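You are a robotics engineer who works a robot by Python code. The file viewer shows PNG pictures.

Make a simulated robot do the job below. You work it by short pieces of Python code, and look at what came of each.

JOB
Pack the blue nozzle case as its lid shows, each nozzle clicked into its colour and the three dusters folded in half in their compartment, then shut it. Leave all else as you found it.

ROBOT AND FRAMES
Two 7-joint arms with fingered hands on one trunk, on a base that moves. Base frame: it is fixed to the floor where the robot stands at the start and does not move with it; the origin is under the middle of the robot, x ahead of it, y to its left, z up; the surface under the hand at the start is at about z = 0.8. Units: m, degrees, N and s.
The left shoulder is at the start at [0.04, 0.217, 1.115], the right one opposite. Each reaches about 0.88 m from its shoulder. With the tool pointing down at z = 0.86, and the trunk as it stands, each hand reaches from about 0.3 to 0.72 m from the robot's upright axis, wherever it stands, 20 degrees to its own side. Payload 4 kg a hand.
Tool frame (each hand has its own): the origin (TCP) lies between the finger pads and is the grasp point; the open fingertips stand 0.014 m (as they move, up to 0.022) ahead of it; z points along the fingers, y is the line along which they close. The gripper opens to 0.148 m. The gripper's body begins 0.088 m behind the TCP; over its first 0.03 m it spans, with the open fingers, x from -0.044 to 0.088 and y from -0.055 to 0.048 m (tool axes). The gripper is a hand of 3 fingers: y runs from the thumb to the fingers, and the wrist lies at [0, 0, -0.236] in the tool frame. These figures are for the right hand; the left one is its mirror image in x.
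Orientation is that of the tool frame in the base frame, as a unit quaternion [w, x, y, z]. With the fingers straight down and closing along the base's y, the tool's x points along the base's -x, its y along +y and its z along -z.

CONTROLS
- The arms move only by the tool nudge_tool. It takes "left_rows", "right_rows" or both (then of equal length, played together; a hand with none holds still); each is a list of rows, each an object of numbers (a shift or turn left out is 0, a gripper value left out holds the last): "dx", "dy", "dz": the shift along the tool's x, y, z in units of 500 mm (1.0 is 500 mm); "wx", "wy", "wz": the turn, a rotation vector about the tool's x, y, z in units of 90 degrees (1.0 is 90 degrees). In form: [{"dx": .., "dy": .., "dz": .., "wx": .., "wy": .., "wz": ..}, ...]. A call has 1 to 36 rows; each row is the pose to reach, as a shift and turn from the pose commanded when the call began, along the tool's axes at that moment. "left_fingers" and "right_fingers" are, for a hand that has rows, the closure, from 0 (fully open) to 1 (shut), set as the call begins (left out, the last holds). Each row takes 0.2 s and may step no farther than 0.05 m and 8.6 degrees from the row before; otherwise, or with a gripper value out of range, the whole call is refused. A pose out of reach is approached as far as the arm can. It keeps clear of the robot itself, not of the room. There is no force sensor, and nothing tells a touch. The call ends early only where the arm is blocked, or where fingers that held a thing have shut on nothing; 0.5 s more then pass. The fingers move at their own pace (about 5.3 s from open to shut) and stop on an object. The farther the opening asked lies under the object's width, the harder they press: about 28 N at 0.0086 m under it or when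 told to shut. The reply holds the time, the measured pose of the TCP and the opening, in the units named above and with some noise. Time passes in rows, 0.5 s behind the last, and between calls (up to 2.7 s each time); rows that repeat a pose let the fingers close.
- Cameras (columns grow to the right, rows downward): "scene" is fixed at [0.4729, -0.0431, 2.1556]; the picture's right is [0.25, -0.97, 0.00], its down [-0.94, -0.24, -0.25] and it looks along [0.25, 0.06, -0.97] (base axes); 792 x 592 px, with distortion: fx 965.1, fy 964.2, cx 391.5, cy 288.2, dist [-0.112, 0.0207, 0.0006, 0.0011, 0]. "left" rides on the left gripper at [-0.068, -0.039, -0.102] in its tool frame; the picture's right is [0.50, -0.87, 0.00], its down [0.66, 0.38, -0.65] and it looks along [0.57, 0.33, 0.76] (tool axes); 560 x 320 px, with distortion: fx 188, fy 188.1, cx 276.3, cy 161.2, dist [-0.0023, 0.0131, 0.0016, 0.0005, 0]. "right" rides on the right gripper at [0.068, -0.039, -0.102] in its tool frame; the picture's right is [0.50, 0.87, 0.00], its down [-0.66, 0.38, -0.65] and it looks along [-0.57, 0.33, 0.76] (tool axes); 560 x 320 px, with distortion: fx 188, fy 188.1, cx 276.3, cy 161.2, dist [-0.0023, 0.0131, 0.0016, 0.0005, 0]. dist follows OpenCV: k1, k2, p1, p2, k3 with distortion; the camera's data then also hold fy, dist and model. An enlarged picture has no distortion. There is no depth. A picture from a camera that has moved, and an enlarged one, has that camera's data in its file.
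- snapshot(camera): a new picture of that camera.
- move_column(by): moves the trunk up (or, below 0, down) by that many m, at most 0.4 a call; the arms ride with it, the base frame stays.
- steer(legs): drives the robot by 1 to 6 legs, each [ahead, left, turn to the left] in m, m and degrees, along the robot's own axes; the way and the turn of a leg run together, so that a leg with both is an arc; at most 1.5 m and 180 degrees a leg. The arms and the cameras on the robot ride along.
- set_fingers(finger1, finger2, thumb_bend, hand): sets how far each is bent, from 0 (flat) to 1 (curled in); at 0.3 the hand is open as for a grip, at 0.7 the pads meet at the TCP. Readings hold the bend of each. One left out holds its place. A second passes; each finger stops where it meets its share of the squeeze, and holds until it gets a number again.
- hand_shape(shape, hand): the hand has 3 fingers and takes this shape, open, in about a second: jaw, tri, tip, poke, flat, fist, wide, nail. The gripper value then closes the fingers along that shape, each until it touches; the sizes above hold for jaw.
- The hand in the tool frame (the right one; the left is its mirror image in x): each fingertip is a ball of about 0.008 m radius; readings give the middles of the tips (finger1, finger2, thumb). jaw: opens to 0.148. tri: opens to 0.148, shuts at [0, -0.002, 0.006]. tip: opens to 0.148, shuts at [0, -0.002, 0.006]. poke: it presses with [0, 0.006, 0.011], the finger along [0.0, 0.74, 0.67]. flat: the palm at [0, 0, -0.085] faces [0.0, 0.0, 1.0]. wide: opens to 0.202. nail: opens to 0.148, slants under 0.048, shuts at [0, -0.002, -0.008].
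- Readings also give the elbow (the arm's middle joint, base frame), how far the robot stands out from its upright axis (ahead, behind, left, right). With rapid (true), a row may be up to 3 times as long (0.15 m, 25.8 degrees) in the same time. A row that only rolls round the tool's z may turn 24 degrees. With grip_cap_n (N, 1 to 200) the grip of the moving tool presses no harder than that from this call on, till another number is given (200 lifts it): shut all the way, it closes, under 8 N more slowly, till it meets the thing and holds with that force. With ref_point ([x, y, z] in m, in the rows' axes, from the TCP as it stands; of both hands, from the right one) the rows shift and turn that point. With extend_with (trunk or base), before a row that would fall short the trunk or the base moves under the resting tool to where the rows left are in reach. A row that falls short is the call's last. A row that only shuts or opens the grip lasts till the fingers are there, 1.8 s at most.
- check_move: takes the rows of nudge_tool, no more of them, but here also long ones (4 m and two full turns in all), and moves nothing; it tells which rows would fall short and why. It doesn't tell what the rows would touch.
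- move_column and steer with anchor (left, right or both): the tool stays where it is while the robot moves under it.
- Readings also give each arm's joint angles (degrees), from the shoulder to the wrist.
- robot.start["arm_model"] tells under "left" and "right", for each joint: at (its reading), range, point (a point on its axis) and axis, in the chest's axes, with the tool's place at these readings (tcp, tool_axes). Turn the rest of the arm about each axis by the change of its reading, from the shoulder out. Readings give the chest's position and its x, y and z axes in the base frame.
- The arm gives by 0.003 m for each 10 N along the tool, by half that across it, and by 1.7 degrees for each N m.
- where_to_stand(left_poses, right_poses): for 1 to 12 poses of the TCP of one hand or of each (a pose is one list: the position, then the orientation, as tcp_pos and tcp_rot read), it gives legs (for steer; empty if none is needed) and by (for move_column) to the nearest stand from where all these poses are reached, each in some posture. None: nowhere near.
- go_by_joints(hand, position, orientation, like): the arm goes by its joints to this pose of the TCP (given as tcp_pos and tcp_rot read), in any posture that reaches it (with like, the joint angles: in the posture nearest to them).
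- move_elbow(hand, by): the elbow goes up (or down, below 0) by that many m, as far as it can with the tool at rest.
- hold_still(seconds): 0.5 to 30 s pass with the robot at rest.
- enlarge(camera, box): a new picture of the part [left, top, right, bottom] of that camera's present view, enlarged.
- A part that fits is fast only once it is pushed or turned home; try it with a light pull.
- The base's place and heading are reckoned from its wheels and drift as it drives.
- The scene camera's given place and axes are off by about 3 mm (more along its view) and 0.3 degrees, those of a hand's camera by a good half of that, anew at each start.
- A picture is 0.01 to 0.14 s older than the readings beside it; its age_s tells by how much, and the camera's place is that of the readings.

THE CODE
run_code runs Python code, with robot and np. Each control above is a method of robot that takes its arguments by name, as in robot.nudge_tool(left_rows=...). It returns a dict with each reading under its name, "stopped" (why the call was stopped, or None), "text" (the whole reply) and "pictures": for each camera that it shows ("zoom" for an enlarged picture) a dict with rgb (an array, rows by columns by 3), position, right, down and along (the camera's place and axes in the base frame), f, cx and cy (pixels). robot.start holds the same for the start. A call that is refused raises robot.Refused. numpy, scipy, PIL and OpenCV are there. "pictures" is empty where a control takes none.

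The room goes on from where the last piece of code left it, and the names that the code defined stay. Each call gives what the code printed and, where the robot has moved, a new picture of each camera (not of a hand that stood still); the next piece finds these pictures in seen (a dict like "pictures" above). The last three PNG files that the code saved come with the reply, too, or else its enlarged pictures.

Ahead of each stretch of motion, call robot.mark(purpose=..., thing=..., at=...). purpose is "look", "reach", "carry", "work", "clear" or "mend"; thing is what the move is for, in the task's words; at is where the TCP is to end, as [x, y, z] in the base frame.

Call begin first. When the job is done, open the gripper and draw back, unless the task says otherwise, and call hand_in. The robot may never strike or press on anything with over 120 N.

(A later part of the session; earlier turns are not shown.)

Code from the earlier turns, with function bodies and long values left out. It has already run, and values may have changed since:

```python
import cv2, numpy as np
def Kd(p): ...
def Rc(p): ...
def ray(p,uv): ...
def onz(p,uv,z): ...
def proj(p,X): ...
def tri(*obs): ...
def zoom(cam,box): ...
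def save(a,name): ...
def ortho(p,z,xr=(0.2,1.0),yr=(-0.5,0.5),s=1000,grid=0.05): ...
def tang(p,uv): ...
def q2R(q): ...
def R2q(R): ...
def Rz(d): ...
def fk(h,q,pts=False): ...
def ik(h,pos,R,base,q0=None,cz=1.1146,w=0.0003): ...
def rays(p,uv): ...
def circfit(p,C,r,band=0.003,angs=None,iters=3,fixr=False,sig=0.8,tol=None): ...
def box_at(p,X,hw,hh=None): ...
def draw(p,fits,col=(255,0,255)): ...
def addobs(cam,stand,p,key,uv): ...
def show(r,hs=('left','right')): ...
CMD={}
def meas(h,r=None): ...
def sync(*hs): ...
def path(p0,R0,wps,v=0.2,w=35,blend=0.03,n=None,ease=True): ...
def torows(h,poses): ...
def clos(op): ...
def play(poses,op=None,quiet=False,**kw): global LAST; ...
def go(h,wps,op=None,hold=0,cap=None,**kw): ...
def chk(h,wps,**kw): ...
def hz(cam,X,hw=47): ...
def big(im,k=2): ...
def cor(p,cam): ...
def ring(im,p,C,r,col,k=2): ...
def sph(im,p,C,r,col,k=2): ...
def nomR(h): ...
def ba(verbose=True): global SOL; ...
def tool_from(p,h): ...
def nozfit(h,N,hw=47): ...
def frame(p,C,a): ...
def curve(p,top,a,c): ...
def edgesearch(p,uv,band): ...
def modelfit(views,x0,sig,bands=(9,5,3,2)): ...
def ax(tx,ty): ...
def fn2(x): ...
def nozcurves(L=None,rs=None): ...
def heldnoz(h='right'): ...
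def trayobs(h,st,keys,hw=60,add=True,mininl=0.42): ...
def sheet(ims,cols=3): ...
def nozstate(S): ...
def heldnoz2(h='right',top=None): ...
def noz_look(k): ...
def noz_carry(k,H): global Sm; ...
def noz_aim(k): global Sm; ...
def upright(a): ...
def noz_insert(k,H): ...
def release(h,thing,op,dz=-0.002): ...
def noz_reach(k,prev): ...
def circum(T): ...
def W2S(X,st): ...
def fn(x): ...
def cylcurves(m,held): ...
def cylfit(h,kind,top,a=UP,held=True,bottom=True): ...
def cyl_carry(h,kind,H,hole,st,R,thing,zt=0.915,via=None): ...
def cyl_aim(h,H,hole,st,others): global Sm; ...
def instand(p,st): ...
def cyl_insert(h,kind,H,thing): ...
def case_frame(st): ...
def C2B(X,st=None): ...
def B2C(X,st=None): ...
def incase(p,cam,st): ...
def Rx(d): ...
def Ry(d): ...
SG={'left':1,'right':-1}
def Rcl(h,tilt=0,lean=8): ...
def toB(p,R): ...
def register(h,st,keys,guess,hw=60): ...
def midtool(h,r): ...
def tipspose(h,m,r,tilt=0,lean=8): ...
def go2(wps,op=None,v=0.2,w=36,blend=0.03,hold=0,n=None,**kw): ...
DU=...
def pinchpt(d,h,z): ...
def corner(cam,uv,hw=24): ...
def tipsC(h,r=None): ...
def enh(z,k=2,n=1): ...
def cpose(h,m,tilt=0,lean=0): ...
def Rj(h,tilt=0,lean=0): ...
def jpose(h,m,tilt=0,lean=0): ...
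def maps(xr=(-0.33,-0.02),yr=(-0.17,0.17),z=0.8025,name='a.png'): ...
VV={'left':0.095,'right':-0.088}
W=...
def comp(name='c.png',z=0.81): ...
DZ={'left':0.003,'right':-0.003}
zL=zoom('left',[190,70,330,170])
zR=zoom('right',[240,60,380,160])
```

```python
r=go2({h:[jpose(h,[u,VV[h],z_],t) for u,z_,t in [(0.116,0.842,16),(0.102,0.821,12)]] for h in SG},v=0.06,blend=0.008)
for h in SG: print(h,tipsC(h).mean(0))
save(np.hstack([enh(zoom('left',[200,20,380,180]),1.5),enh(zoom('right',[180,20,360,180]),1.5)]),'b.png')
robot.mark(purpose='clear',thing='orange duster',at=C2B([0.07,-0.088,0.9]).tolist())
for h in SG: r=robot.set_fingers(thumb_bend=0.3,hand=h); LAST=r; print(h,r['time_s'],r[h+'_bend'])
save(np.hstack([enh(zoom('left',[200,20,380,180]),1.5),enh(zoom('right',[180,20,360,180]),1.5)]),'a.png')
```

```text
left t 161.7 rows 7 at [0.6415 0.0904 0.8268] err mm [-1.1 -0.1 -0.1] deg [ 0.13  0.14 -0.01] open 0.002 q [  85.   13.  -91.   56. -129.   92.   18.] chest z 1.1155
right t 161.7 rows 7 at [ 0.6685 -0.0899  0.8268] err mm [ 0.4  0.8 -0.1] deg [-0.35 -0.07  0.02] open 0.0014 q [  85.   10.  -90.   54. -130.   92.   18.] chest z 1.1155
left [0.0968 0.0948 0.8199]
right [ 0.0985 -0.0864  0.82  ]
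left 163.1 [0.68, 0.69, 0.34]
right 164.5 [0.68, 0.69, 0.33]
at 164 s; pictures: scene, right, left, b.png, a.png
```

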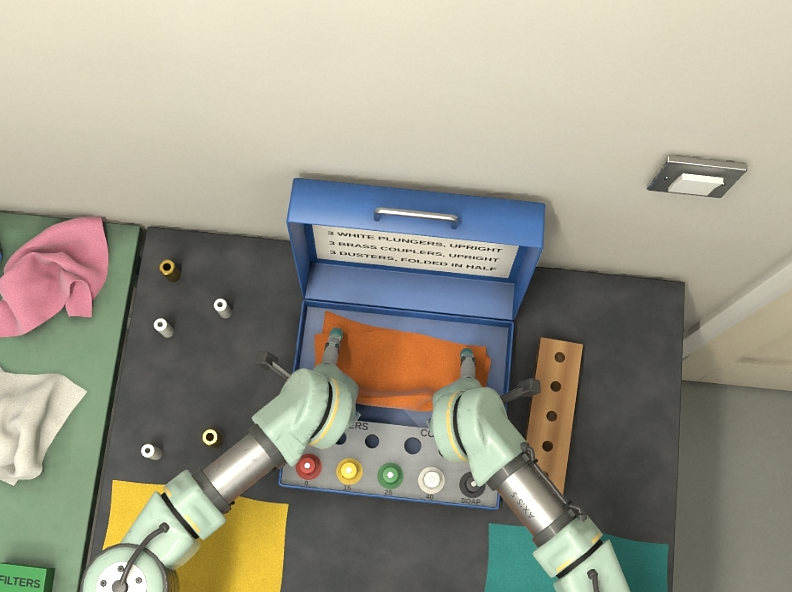

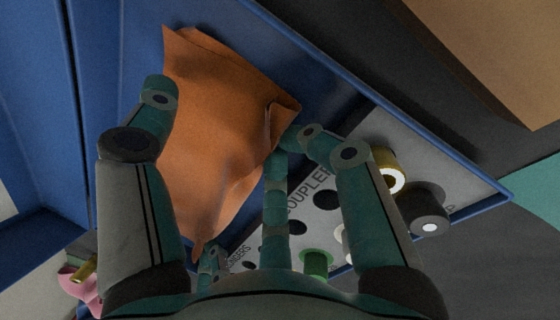

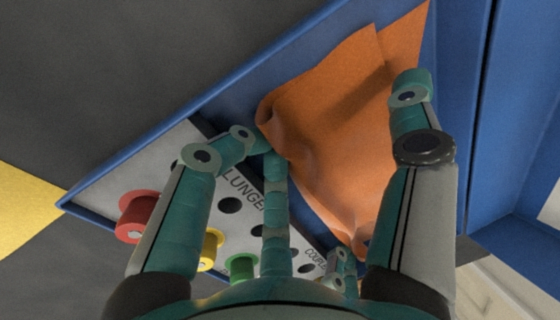

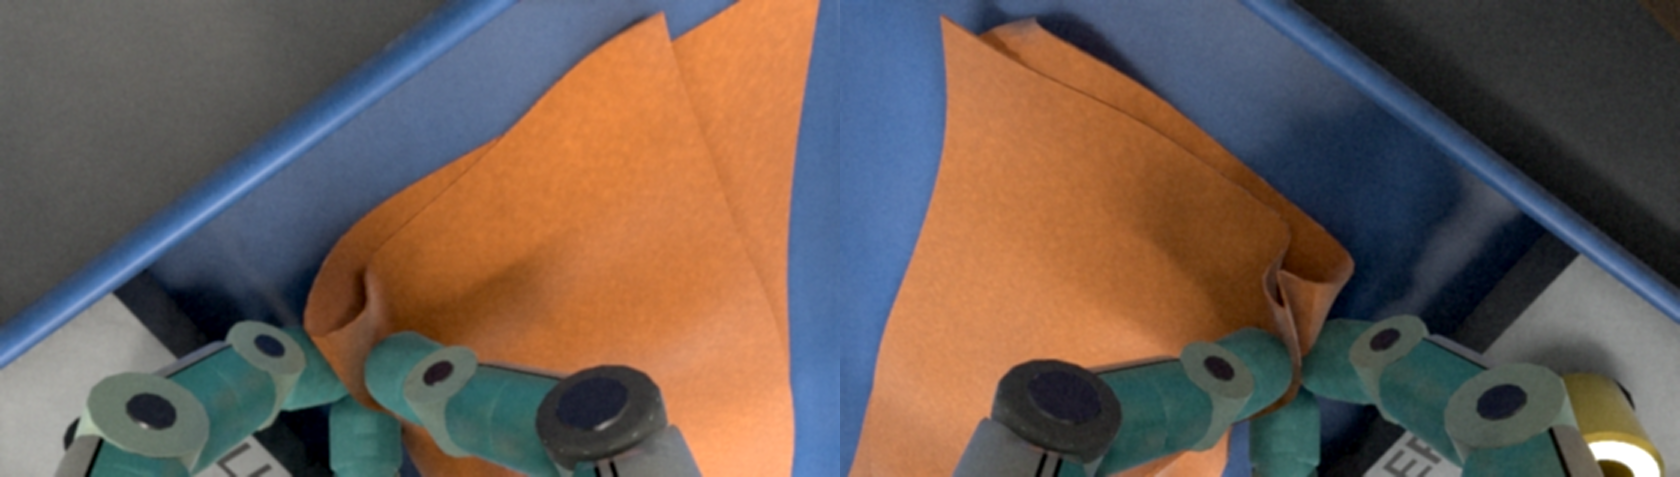

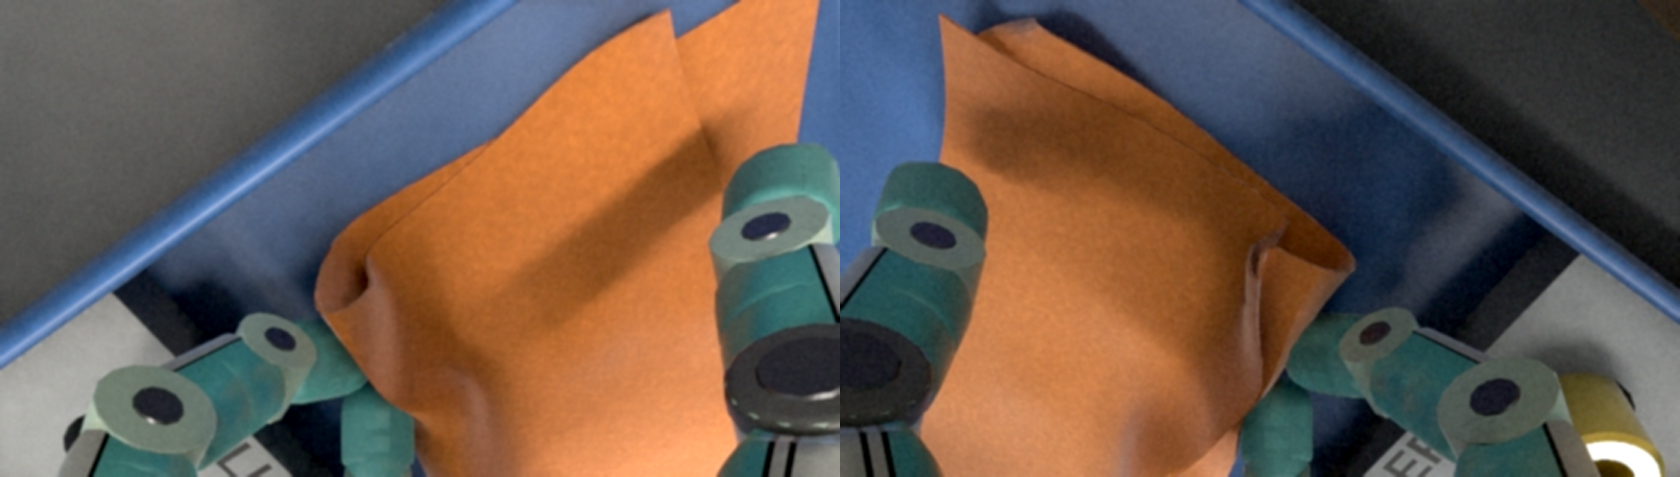

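```python
r=go2({h:[jpose(h,[u,VV[h],z_],t) for u,z_,t in [(0.094,0.832,11),(0.089,0.858,9),(0.07,0.895,6),(0.0,0.905,2)]] for h in SG},v=0.1,blend=0.01)
comp()
save(np.hstack([enh(zoom('left',[300,0,560,200]),1.5),enh(zoom('right',[0,0,260,200]),1.5)]),'a.png')
```

```text
left t 167.5 rows 10 at [0.5418 0.076  0.9114] err mm [-0.8 -0.5  0.4] deg [ 0.02  0.05 -0.15] open 0.0763 q [  94.   21.  -90.   79. -124.  110.   22.] chest z 1.1143
right t 167.5 rows 10 at [ 0.5677 -0.1052  0.9111] err mm [-0.4 -0.4  0.1] deg [ 0.1  -0.02  0.18] open 0.0764 q [  94.   19.  -91.   78. -123.  110.   24.] chest z 1.1143
at 168 s; pictures: scene, right, left, c.png, a.png
```

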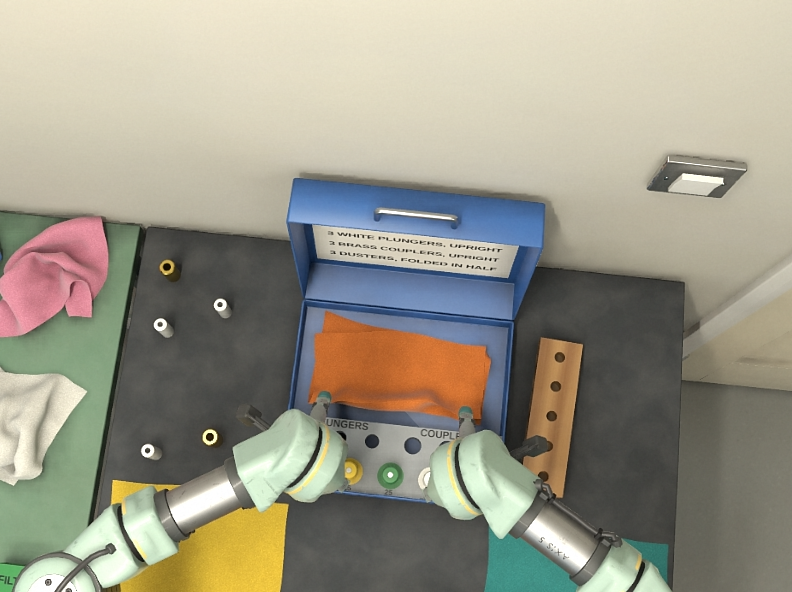

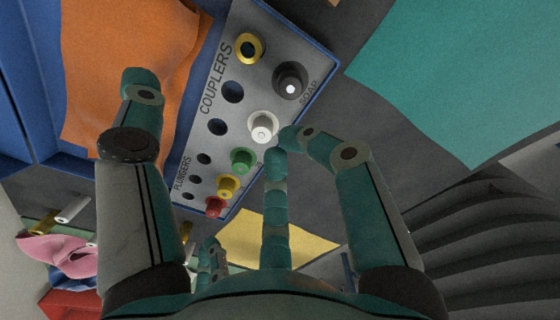

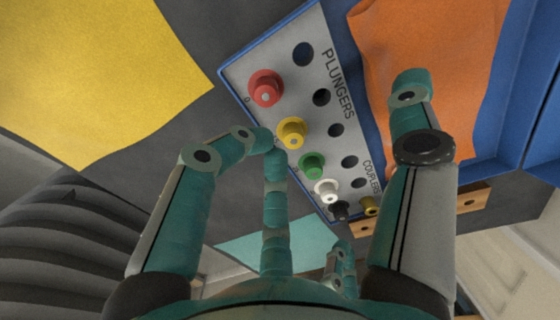

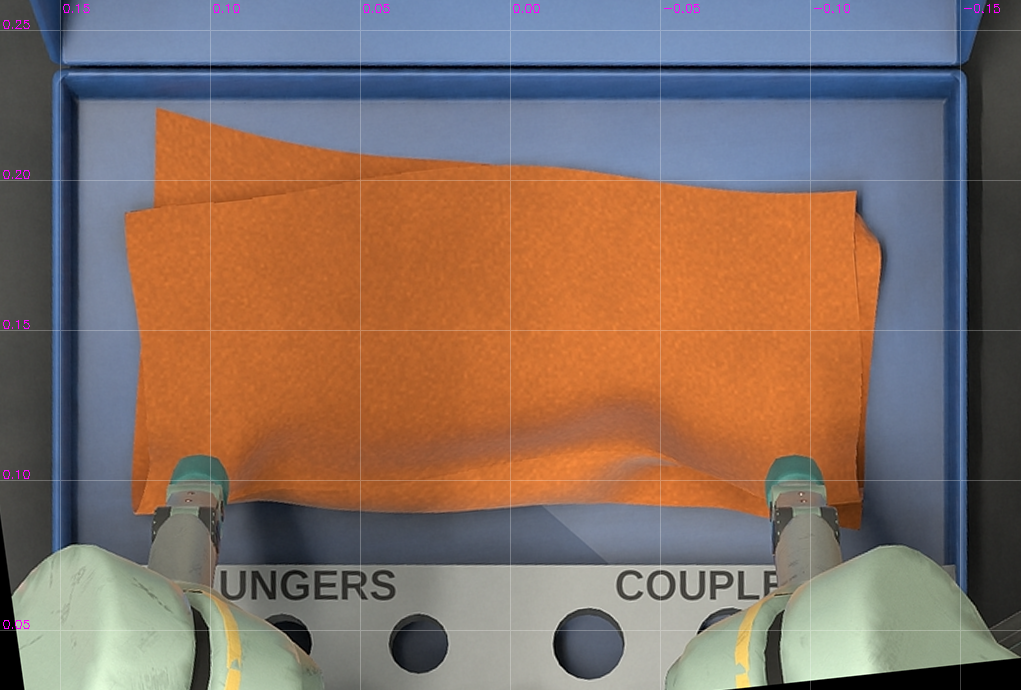

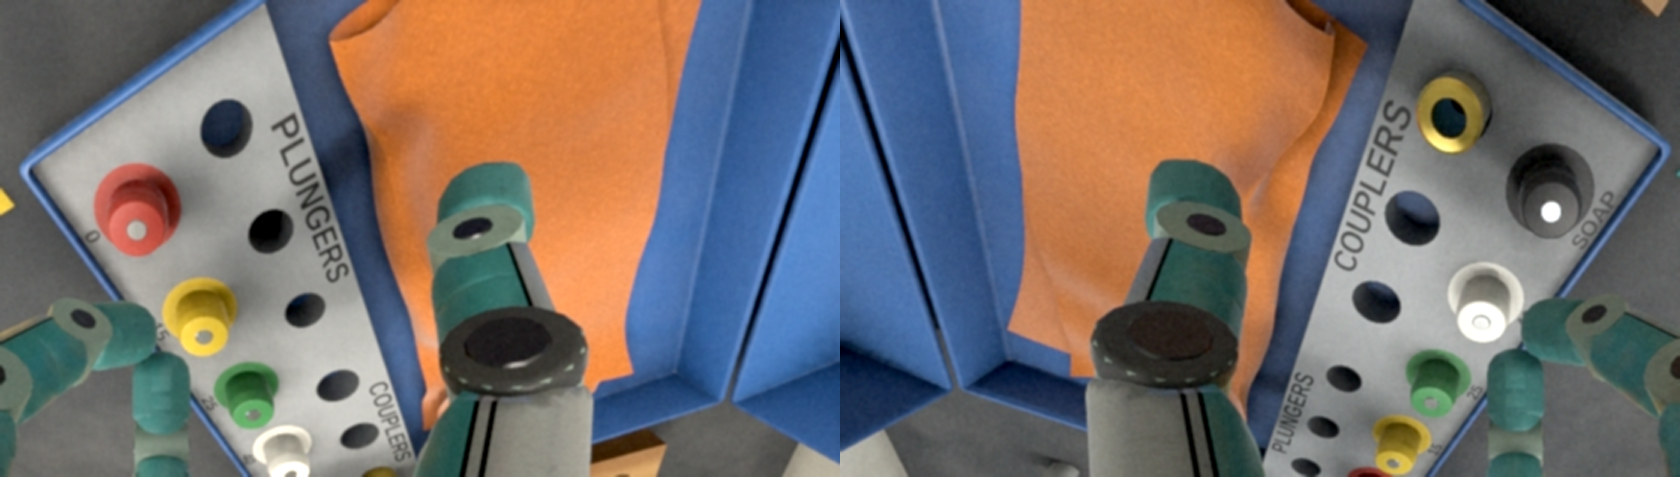

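```python
robot.mark(purpose='work',thing='orange duster',at=jpose('left',[0.185,0.09,0.8165],30)[0].tolist())
def ppt(d,h,z,shift=-0.049,inb=0.034): u,v=DU[d][h]; return np.array([u+shift,v-SG[h]*inb,z])
r=go2({'left':[jpose('left',[0.14,0.09,0.875],26),jpose('left',[0.163,0.09,0.838],30)],'right':[jpose('right',ppt('teal','right',0.895),0)]},v=0.15)
r=play({'left':[jpose('left',[0.163,0.09,z_],30) for z_ in (0.828,0.820,0.8165)]}); print(tipsC('left'))
r=play({'left':[jpose('left',[u,0.09,0.8165],30) for u in (0.168,0.175,0.182,0.186)]}); print(tipsC('left'))
save(enh(zoom('left',[190,40,390,200])),'a.png'); comp()
```

```text
left t 171.7 rows 14 at [0.7013 0.0936 0.8427] err mm [-0.7 -0.2 -0.5] deg [0.3  0.45 0.14] open 0.0763 q [  83.   13.  -88.   58. -141.   79.   29.] chest z 1.1143
right t 171.7 rows 14 at [ 0.3814 -0.406   0.9008] err mm [-0.1 -0.3 -0.2] deg [-0.   -0.    0.18] open 0.0764 q [  96.   76.  -92.  130. -123.  112.   17.] chest z 1.1143
left t 172.5 rows 3 at [0.7012 0.0936 0.8222] err mm [-0.8 -0.2  0.5] deg [0.23 0.37 0.11] open 0.0756 q [  81.   13.  -88.   57. -142.   76.   29.] chest z 1.1143
[[0.159  0.0981 0.815 ]
 [0.1583 0.0822 0.8137]
 [0.2362 0.0896 0.8604]]
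left t 173.7 rows 4 at [0.7234 0.0965 0.8217] err mm [-1.3 -0.5  0. ] deg [0.22 0.52 0.12] open 0.0754 q [  81.    8.  -87.   46. -139.   73.   23.] chest z 1.1143
[[0.1807 0.0983 0.8146]
 [0.1817 0.0819 0.8147]
 [0.2587 0.0894 0.8597]]
at 174 s; pictures: scene, right, left, a.png, c.png
```

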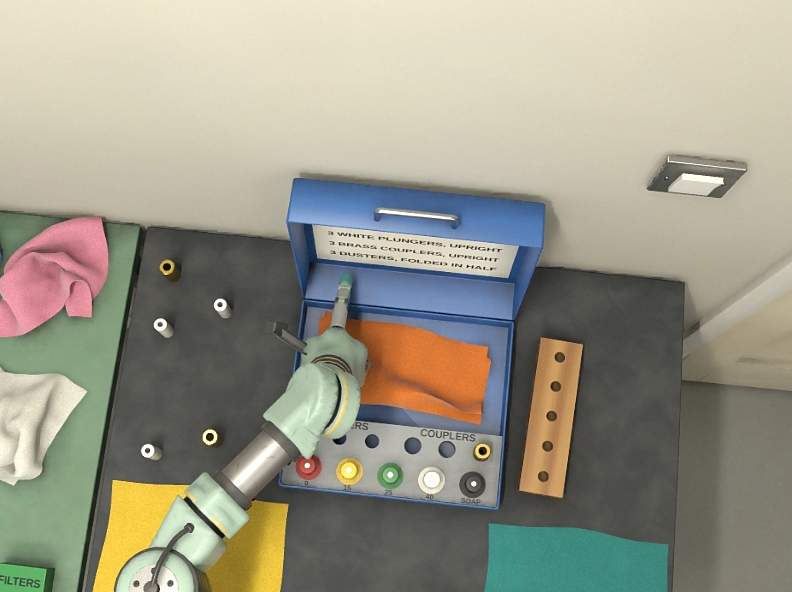

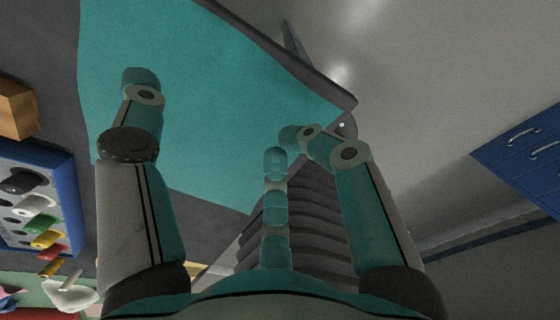

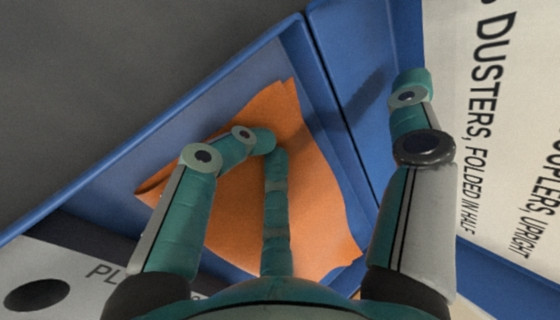

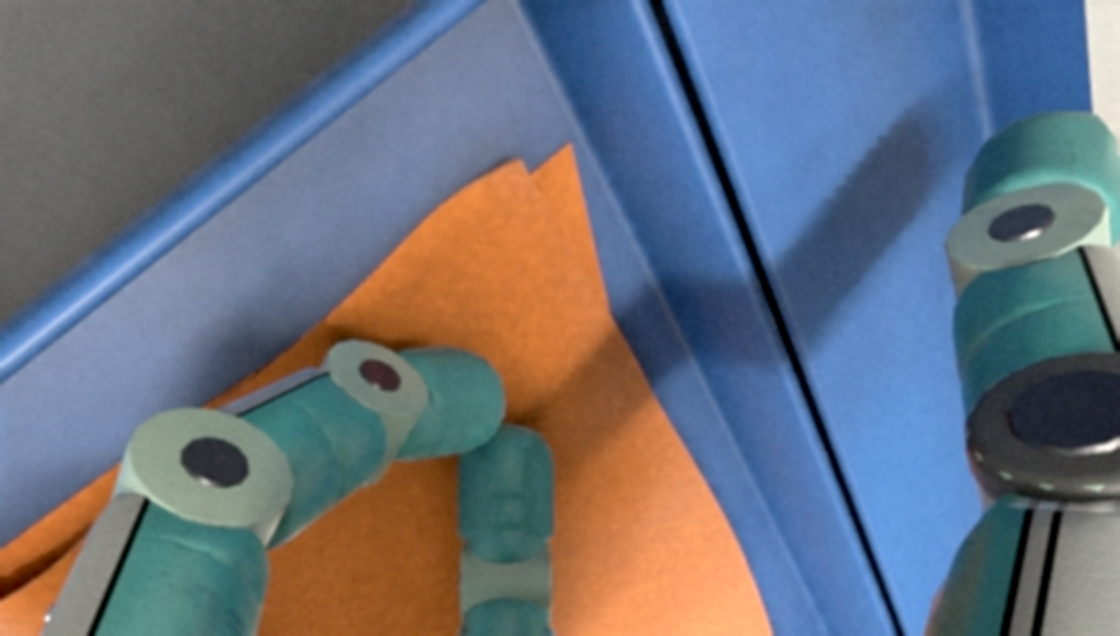

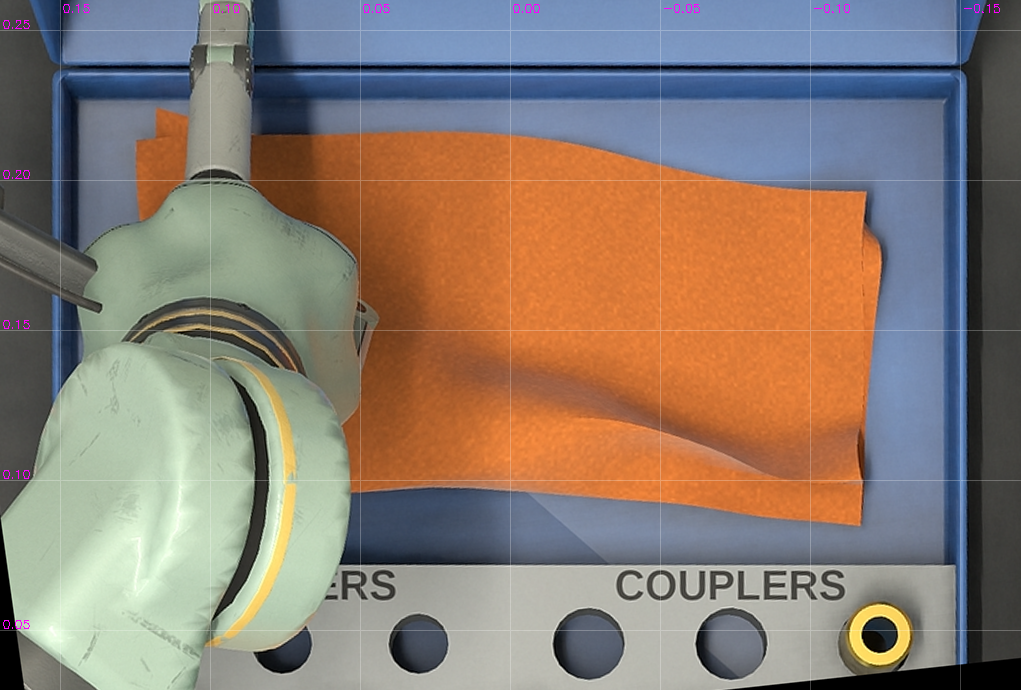

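```python
def ppt(d,h,z,shift=-0.043,inb=0.034): u,v=DU[d][h]; return np.array([u+shift,v-SG[h]*inb,z])
robot.mark(purpose='reach',thing='teal duster',at=jpose('left',ppt('teal','left',0.807),0.5)[0].tolist())
c,R=CMD['left']
pl=[(c+[0,0,0.006],R),(c+[-0.002,0,0.02],R)]
pl+=path(*pl[-1],[jpose('left',[0.14,0.07,0.89],25),jpose('left',[-0.14,-0.13,0.89],3),jpose('left',ppt('teal','left',0.835),0.5)],v=0.2)
pr=path(*CMD['right'],[jpose('right',ppt('teal','right',0.835),0.5)],n=len(pl))
r=play({'left':pl,'right':pr})
l,s=maps(yr=(-0.43,-0.10),name='a.png'); comp()
for h in SG: print(h,tipsC(h))
```

```text
left t 177.9 rows 17 at [ 0.3646 -0.221   0.841 ] err mm [-0.8 -0.9  0. ] deg [0.28 0.19 0.1 ] open 0.0757 q [  82.  -13.  -89.   90. -136.  114.   65.] chest z 1.1163
right t 177.9 rows 17 at [ 0.3882 -0.4052  0.8406] err mm [ 0.8 -0.3 -0.4] deg [0.11 0.18 0.18] open 0.0764 q [  87.   75.  -94.  128. -127.  102.   22.] chest z 1.1163
left [[-0.2235 -0.1656  0.8349]
 [-0.2236 -0.1824  0.8348]
 [-0.1321 -0.1748  0.8366]]
right [[-0.2259 -0.3703  0.834 ]
 [-0.2256 -0.3517  0.8343]
 [-0.1344 -0.3597  0.8355]]
at 178 s; pictures: scene, right, left, a.png, c.png
```

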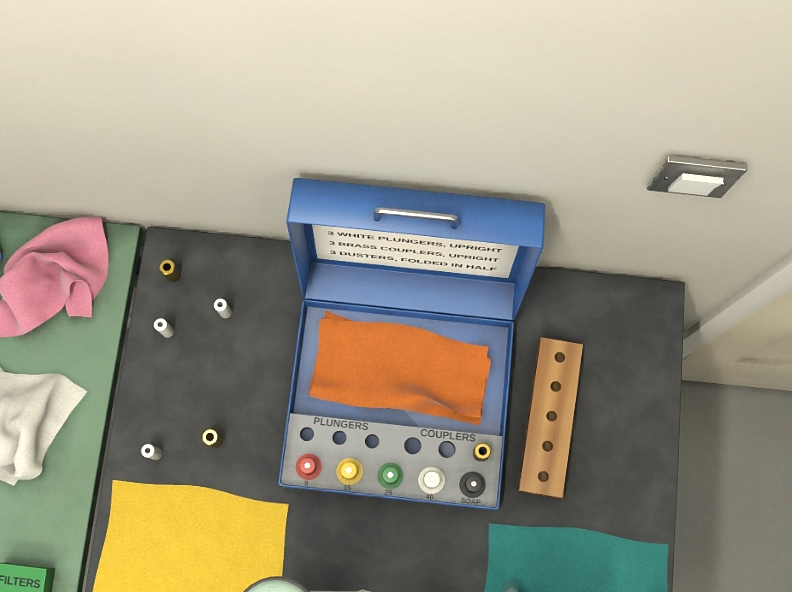

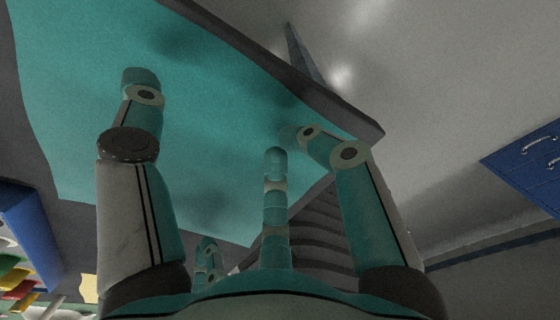

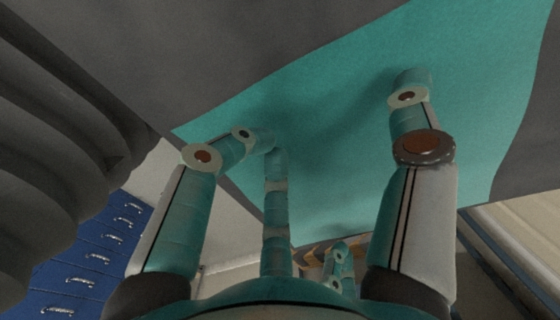

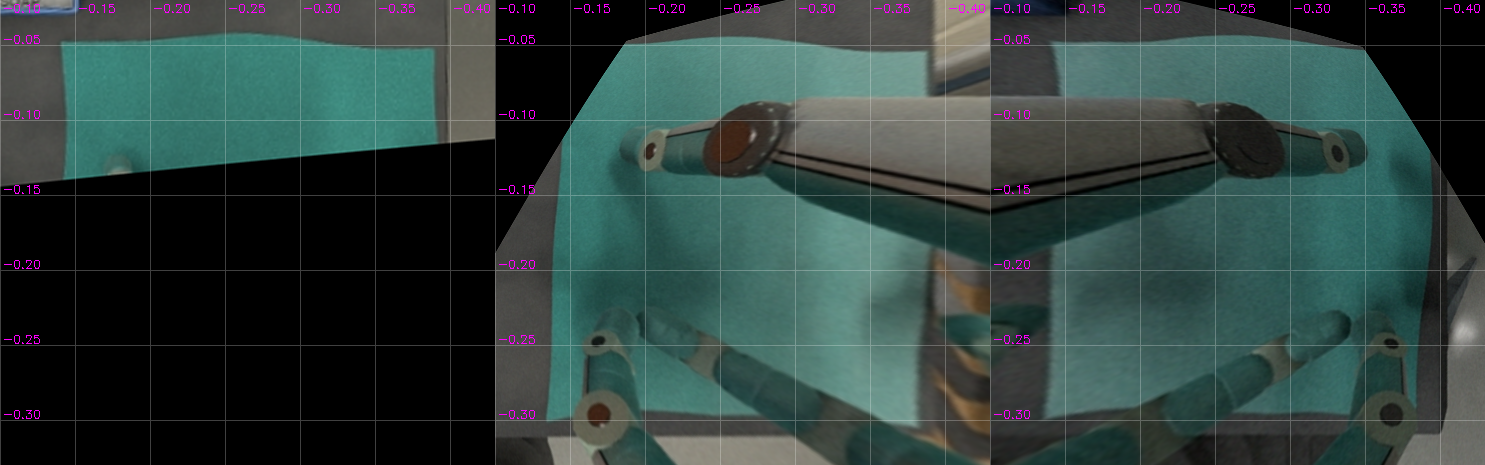

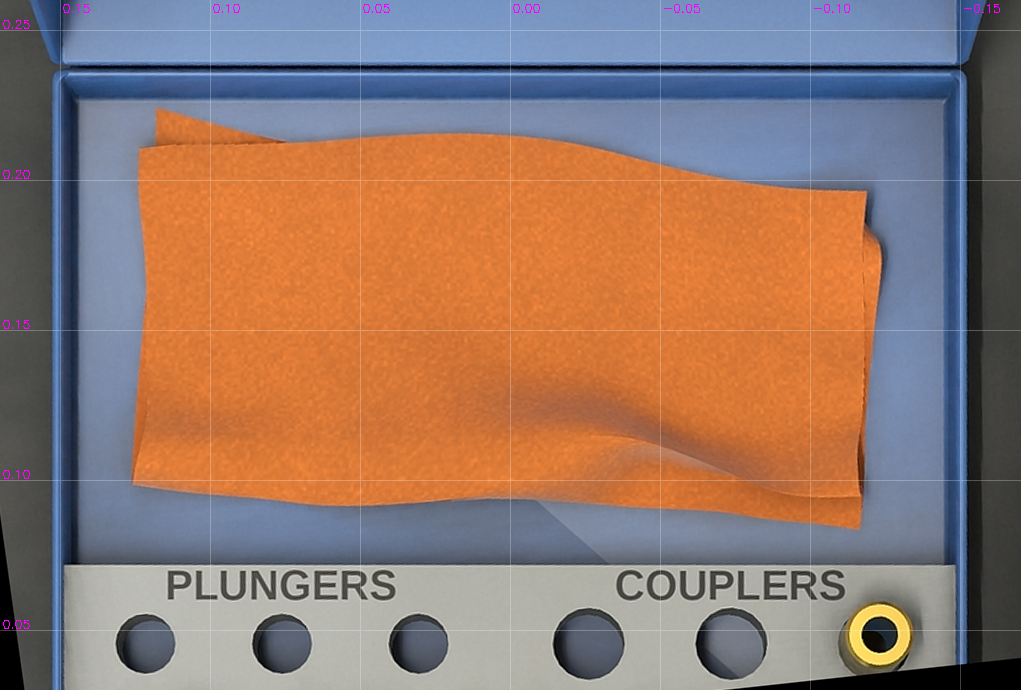

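```python
def pinch(d):
    r=play({h:[jpose(h,ppt(d,h,z_),-0.6) for z_ in (0.825,0.816,0.810,0.8072)] for h in SG})
    for h in SG: print(h,tipsC(h))
def stroke(d):
    global LAST
    robot.mark(purpose='work',thing=d+' duster',at=CMD['right'][0].tolist())
    for h in SG:
        r=robot.set_fingers(thumb_bend=0.76,hand=h); LAST=r; print(h,r['time_s'],r[h+'_bend'],r[h+'_opening'],r['stopped']); print(tipsC(h))
    save(np.hstack([enh(zoom('left',[180,50,400,220]),1.5),enh(zoom('right',[160,50,380,220]),1.5)]),'a.png')
pinch('teal')
if all(tipsC(h)[:,2].max()<0.8112 for h in SG): stroke('teal')
```

```text
left t 179.1 rows 4 at [ 0.3642 -0.2214  0.8161] err mm [-1.3 -1.3  2.9] deg [0.2  0.06 0.1 ] open 0.0752 q [  79.  -12.  -90.   89. -137.  112.   64.] chest z 1.1165
right t 179.1 rows 4 at [ 0.3871 -0.4054  0.8154] err mm [-0.4 -0.5  2.2] deg [-0.04 -0.03  0.1 ] open 0.076 q [  83.   74.  -96.  127. -129.   98.   24.] chest z 1.1165
left [[-0.2228 -0.1667  0.809 ]
 [-0.2223 -0.1834  0.8096]
 [-0.1327 -0.1751  0.8102]]
right [[-0.2271 -0.3704  0.809 ]
 [-0.2268 -0.3518  0.8091]
 [-0.1357 -0.3599  0.8089]]
left 180.5 [0.69, 0.7, 0.65] 0.0046 None
[[-0.2204 -0.1667  0.8102]
 [-0.2198 -0.1834  0.8099]
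 [-0.2028 -0.1757  0.8105]]
right 182.1 [0.69, 0.68, 0.67] 0.0035 None
[[-0.2238 -0.3694  0.8093]
 [-0.2236 -0.3514  0.8092]
 [-0.2071 -0.3598  0.8102]]
at 182 s; pictures: scene, right, left, a.png
```

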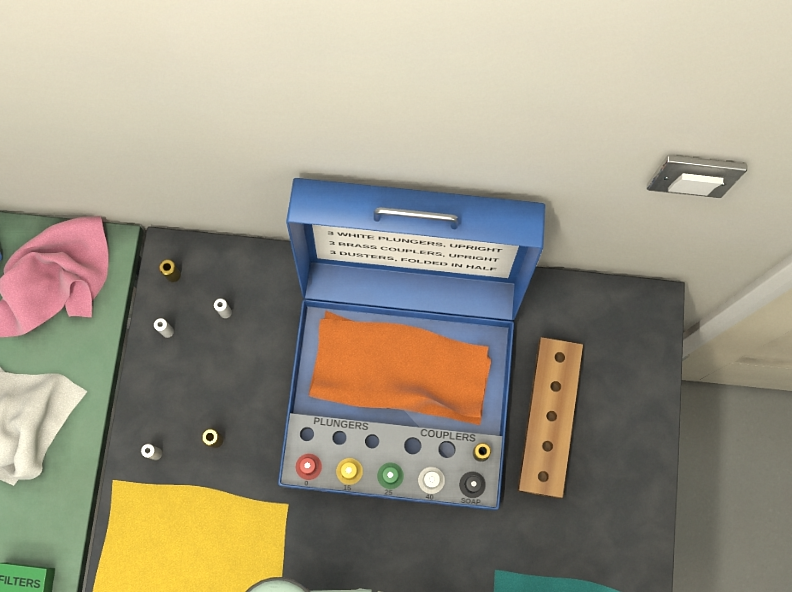

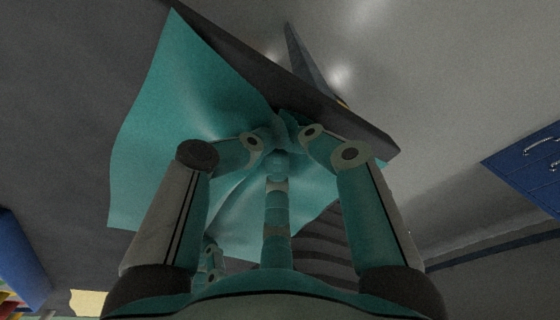

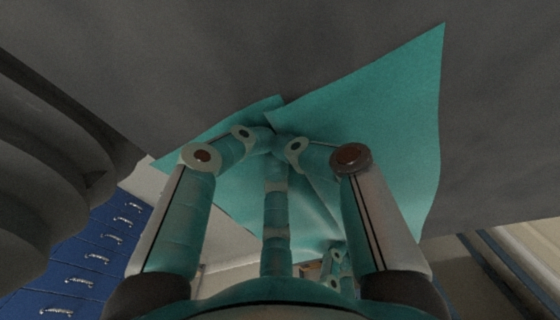

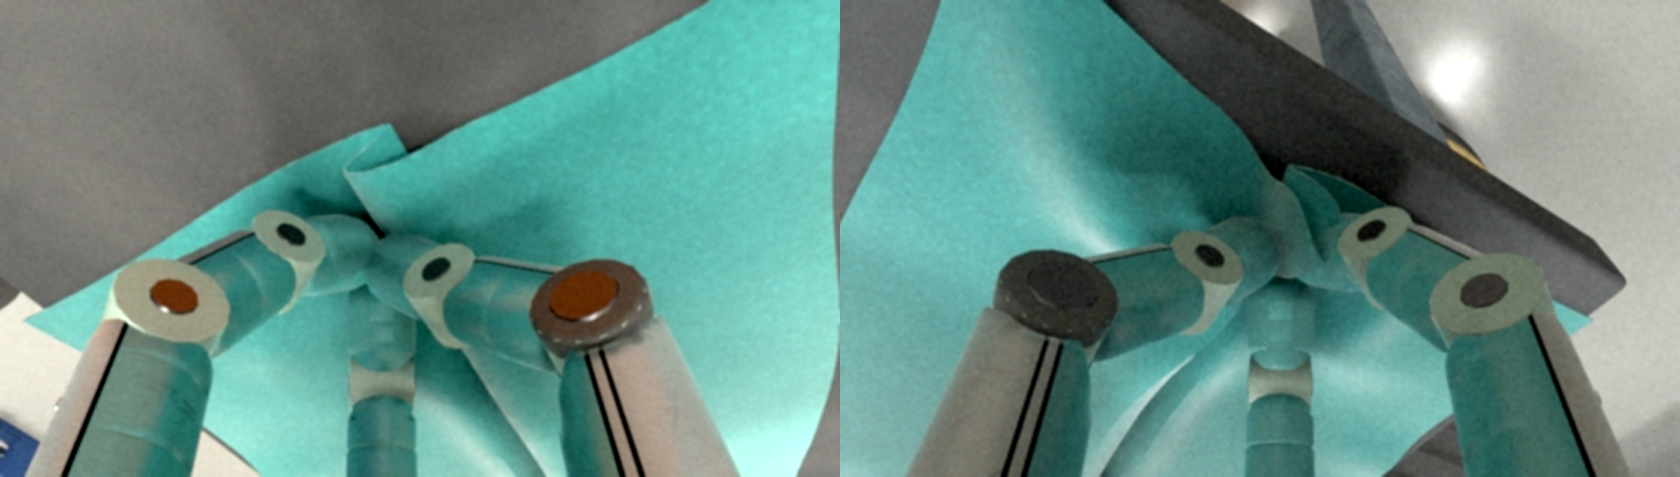

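```python
save(np.hstack([enh(zoom('left',[230,85,330,165]),1.5),enh(zoom('right',[230,85,330,165]),1.5)]),'b.png')
l,s=maps(xr=(-0.35,-0.04),yr=(-0.43,-0.10),name='a.png')
save(np.hstack([enh(zoom('left',[260,150,420,280]),1.5),enh(zoom('right',[140,150,300,280]),1.5)]),'c.png')
print(LAST['left_fingertips'],LAST['left_bend'])
```

```text
[[-0.0086, 0.0044, 0.0067], [0.0075, 0.0043, 0.0053], [0.0, -0.0046, 0.0029]] [0.69, 0.69, 0.7]
at 182 s; pictures: b.png, a.png, c.png
```

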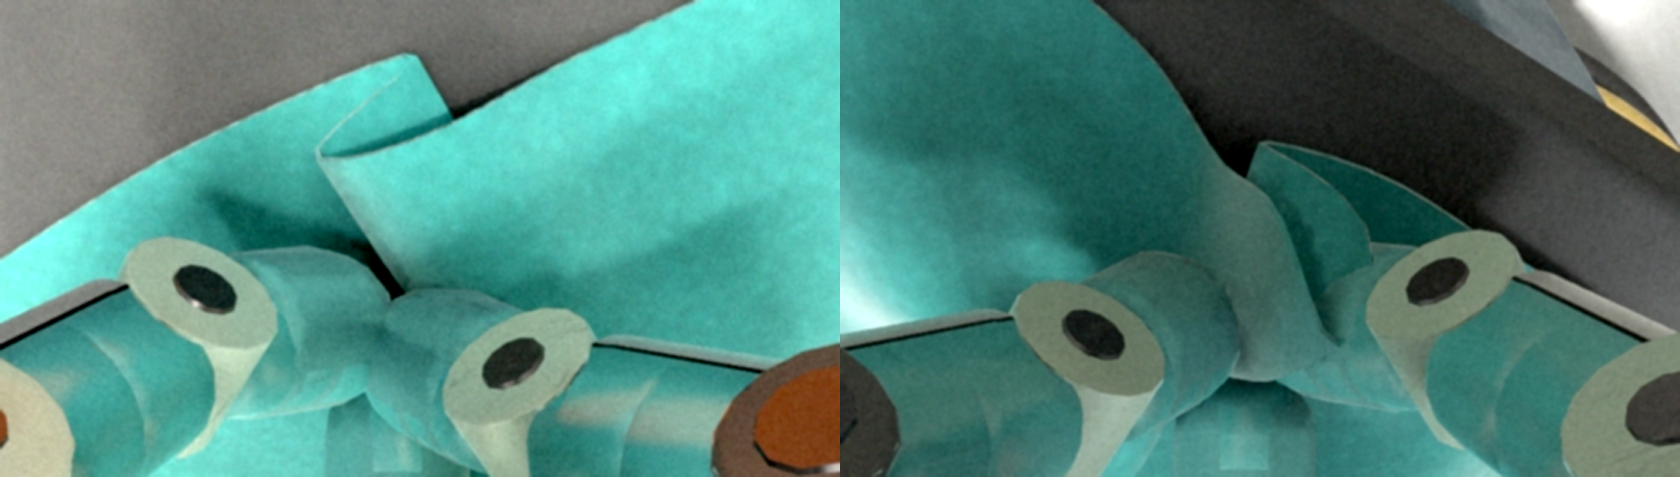

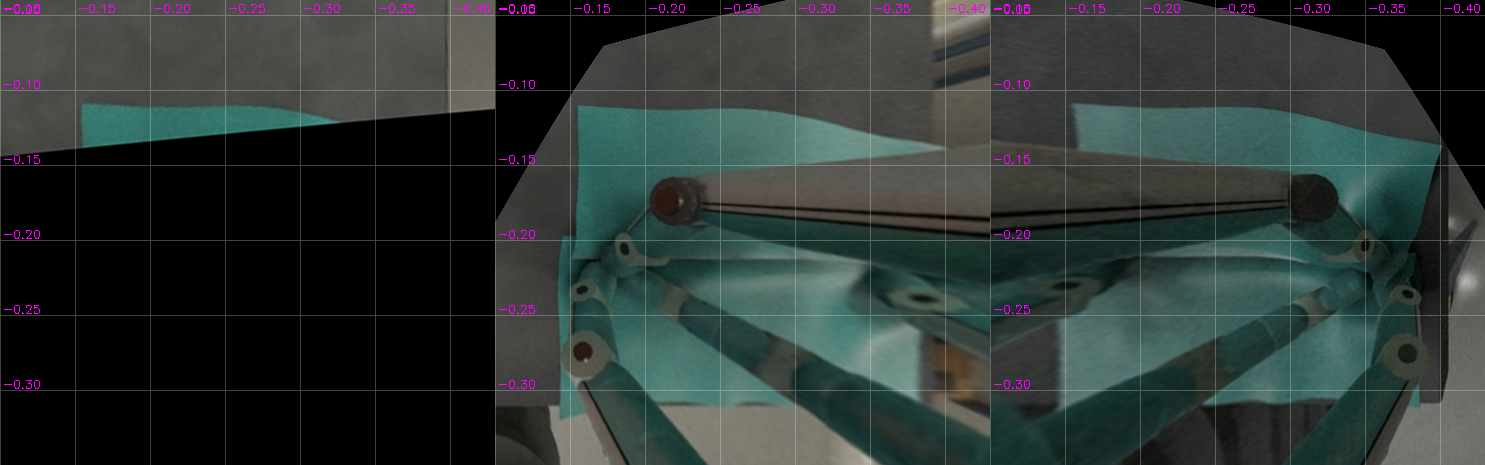

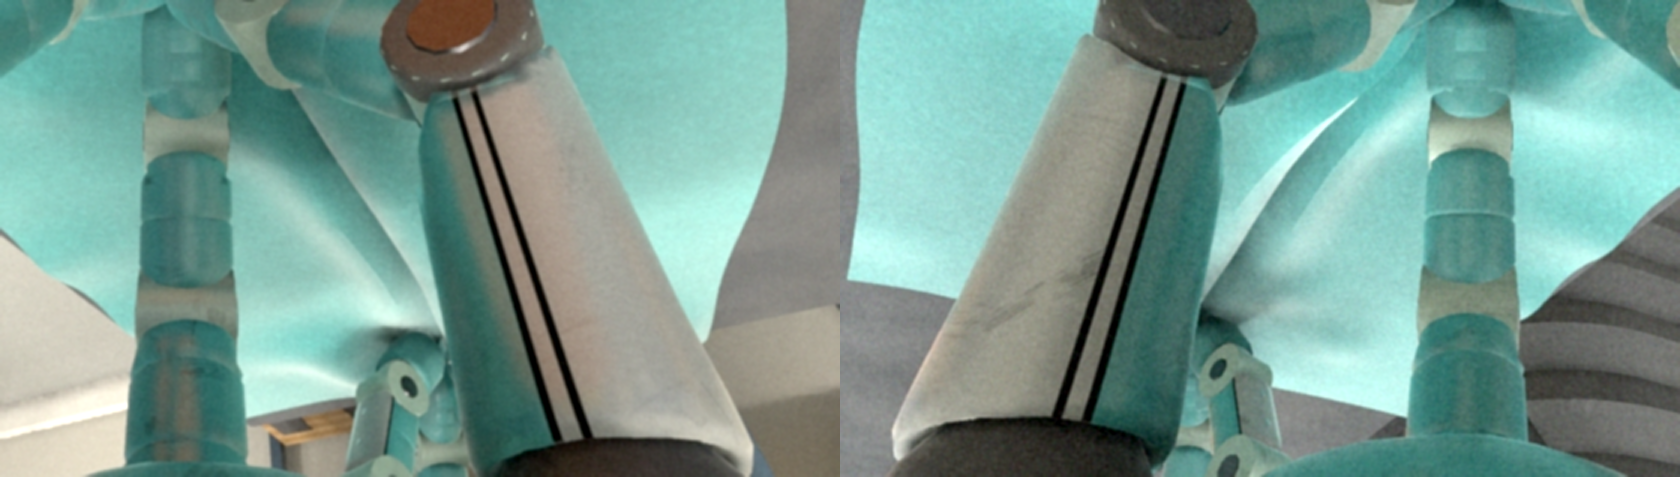

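```python
PL=np.array([-0.238,-0.18,0])
robot.mark(purpose='mend',thing='teal duster',at=jpose('left',PL+[0,0,0.807],0.5)[0].tolist())
c,R=CMD['left']
play({'left':[(c+[0,0,0.008],R),(c+[-0.004,0,0.018],R),jpose('left',PL+[0,0,0.828],0.5)]})
r=robot.set_fingers(thumb_bend=0.45,hand='left'); LAST=r
play({'left':[jpose('left',PL+[0,0,z_],0.3) for z_ in (0.818,0.811,0.8068)]}); print(tipsC('left'))
a=enh(zoom('left',[180,50,400,220]),1.5)
r=robot.set_fingers(thumb_bend=0.59,hand='left'); LAST=r; print(r['left_bend'],tipsC('left'))
save(np.hstack([a,enh(zoom('left',[180,50,400,220]),1.5)]),'a.png')
```

```text
left t 183.7 rows 3 at [ 0.3447 -0.2298  0.8339] err mm [-0.7 -0.8 -0.1] deg [0.43 0.37 0.1 ] open 0.0 q [  81.  -14.  -90.   92. -137.  114.   68.] chest z 1.1163
left t 185.8 rows 3 at [ 0.3445 -0.2299  0.8164] err mm [-1.  -0.9  3.6] deg [0.29 0.16 0.1 ] open 0.0444 q [  79.  -14.  -91.   92. -138.  113.   69.] chest z 1.1165
[[-0.2426 -0.1718  0.8096]
 [-0.2436 -0.1893  0.8102]
 [-0.1858 -0.1807  0.8106]]
[0.68, 0.69, 0.58] [[-0.2435 -0.172   0.8101]
 [-0.2433 -0.1882  0.8103]
 [-0.208  -0.1803  0.8103]]
at 187 s; pictures: scene, left, a.png
```

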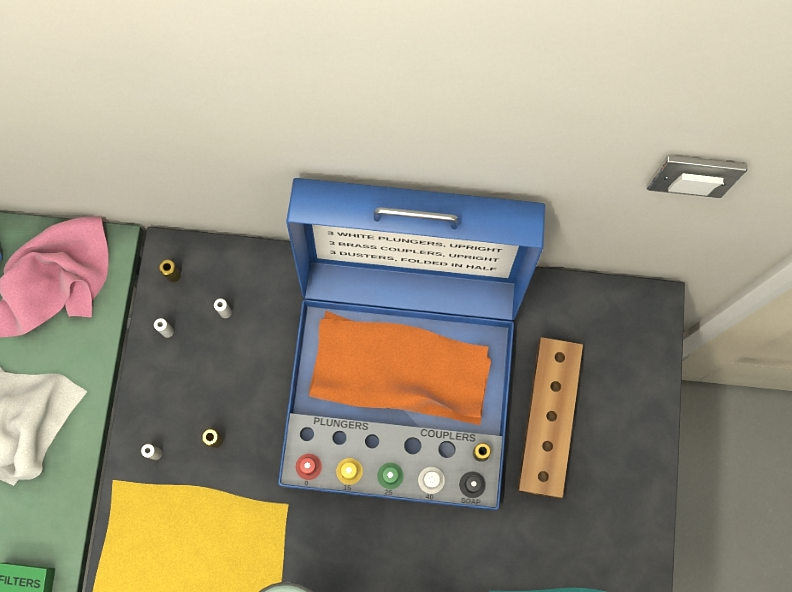

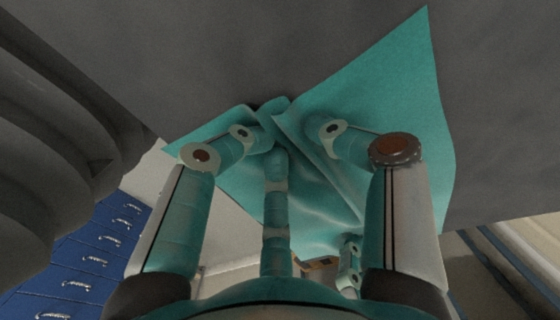

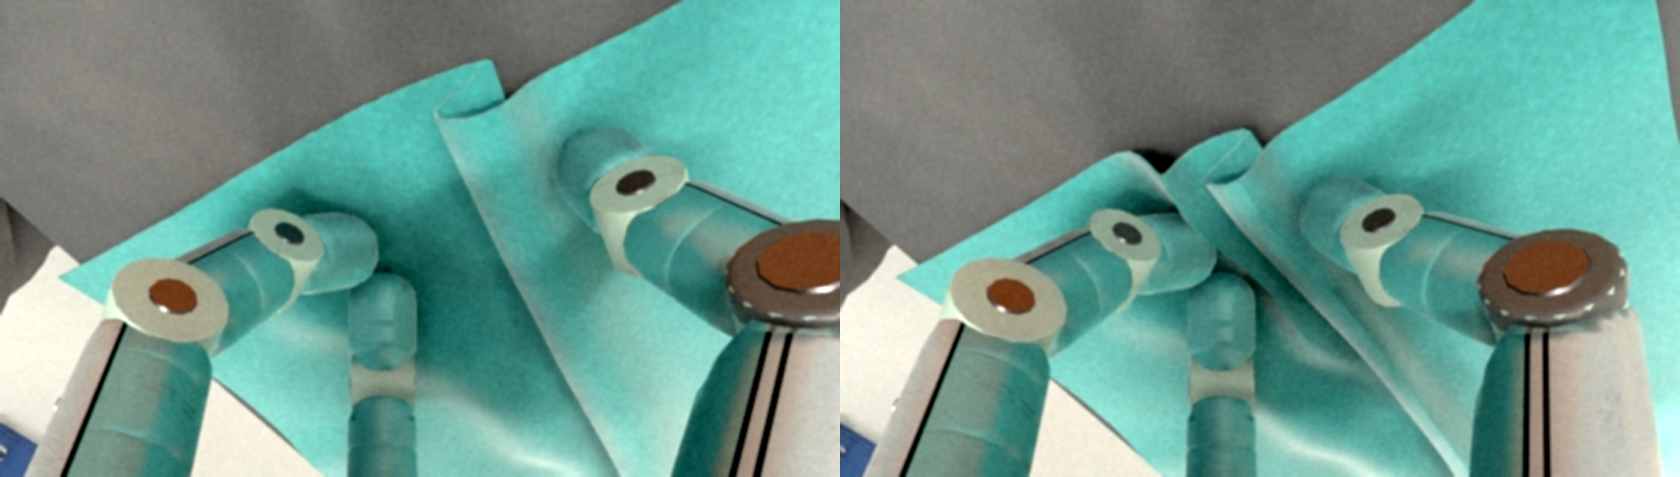

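```python
r=robot.set_fingers(thumb_bend=0.76,hand='left'); LAST=r; print(r['left_bend'],r['left_opening'],r['right_opening'],tipsC('left'))
a=enh(zoom('left',[220,75,340,175]),1.5); save(a,'b.png')
robot.mark(purpose='carry',thing='teal duster',at=C2B([0.1,-0.09,0.835]).tolist())
r=play({h:[(CMD[h][0]+C2B([du,0,0])-C2B([0,0,0])+[0,0,d],CMD[h][1]) for d,du in zip((0.005,0.013,0.025,0.038,0.05),np.array([0,0.001,0.005,0.012,0.02])*(1 if h=='left' else 0.3))] for h in SG})
for h in SG: print(h,r[h+'_bend'],r[h+'_opening'])
save(np.hstack([enh(zoom('left',[150,20,430,240]),1.5),enh(zoom('right',[130,20,410,240]),1.5)]),'a.png')
```

```text
[0.68, 0.68, 0.69] 0.0064 0.0018 [[-0.2427 -0.1722  0.8117]
 [-0.2424 -0.1898  0.8113]
 [-0.2225 -0.1818  0.8106]]
left t 189.3 rows 5 at [ 0.3658 -0.2275  0.8622] err mm [ 0.5 -1.3 -0.6] deg [0.28 0.32 0.1 ] open 0.0024 q [  85.  -14.  -88.   89. -133.  115.   65.] chest z 1.1163
right t 189.3 rows 5 at [ 0.3929 -0.4039  0.8626] err mm [-0.5  0.1 -0.6] deg [0.11 0.14 0.17] open 0.001 q [  89.   74.  -92.  127. -126.  106.   19.] chest z 1.1163
left [0.67, 0.67, 0.7] 0.0024
right [0.66, 0.68, 0.72] 0.001
at 189 s; pictures: scene, right, left, b.png, a.png
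```

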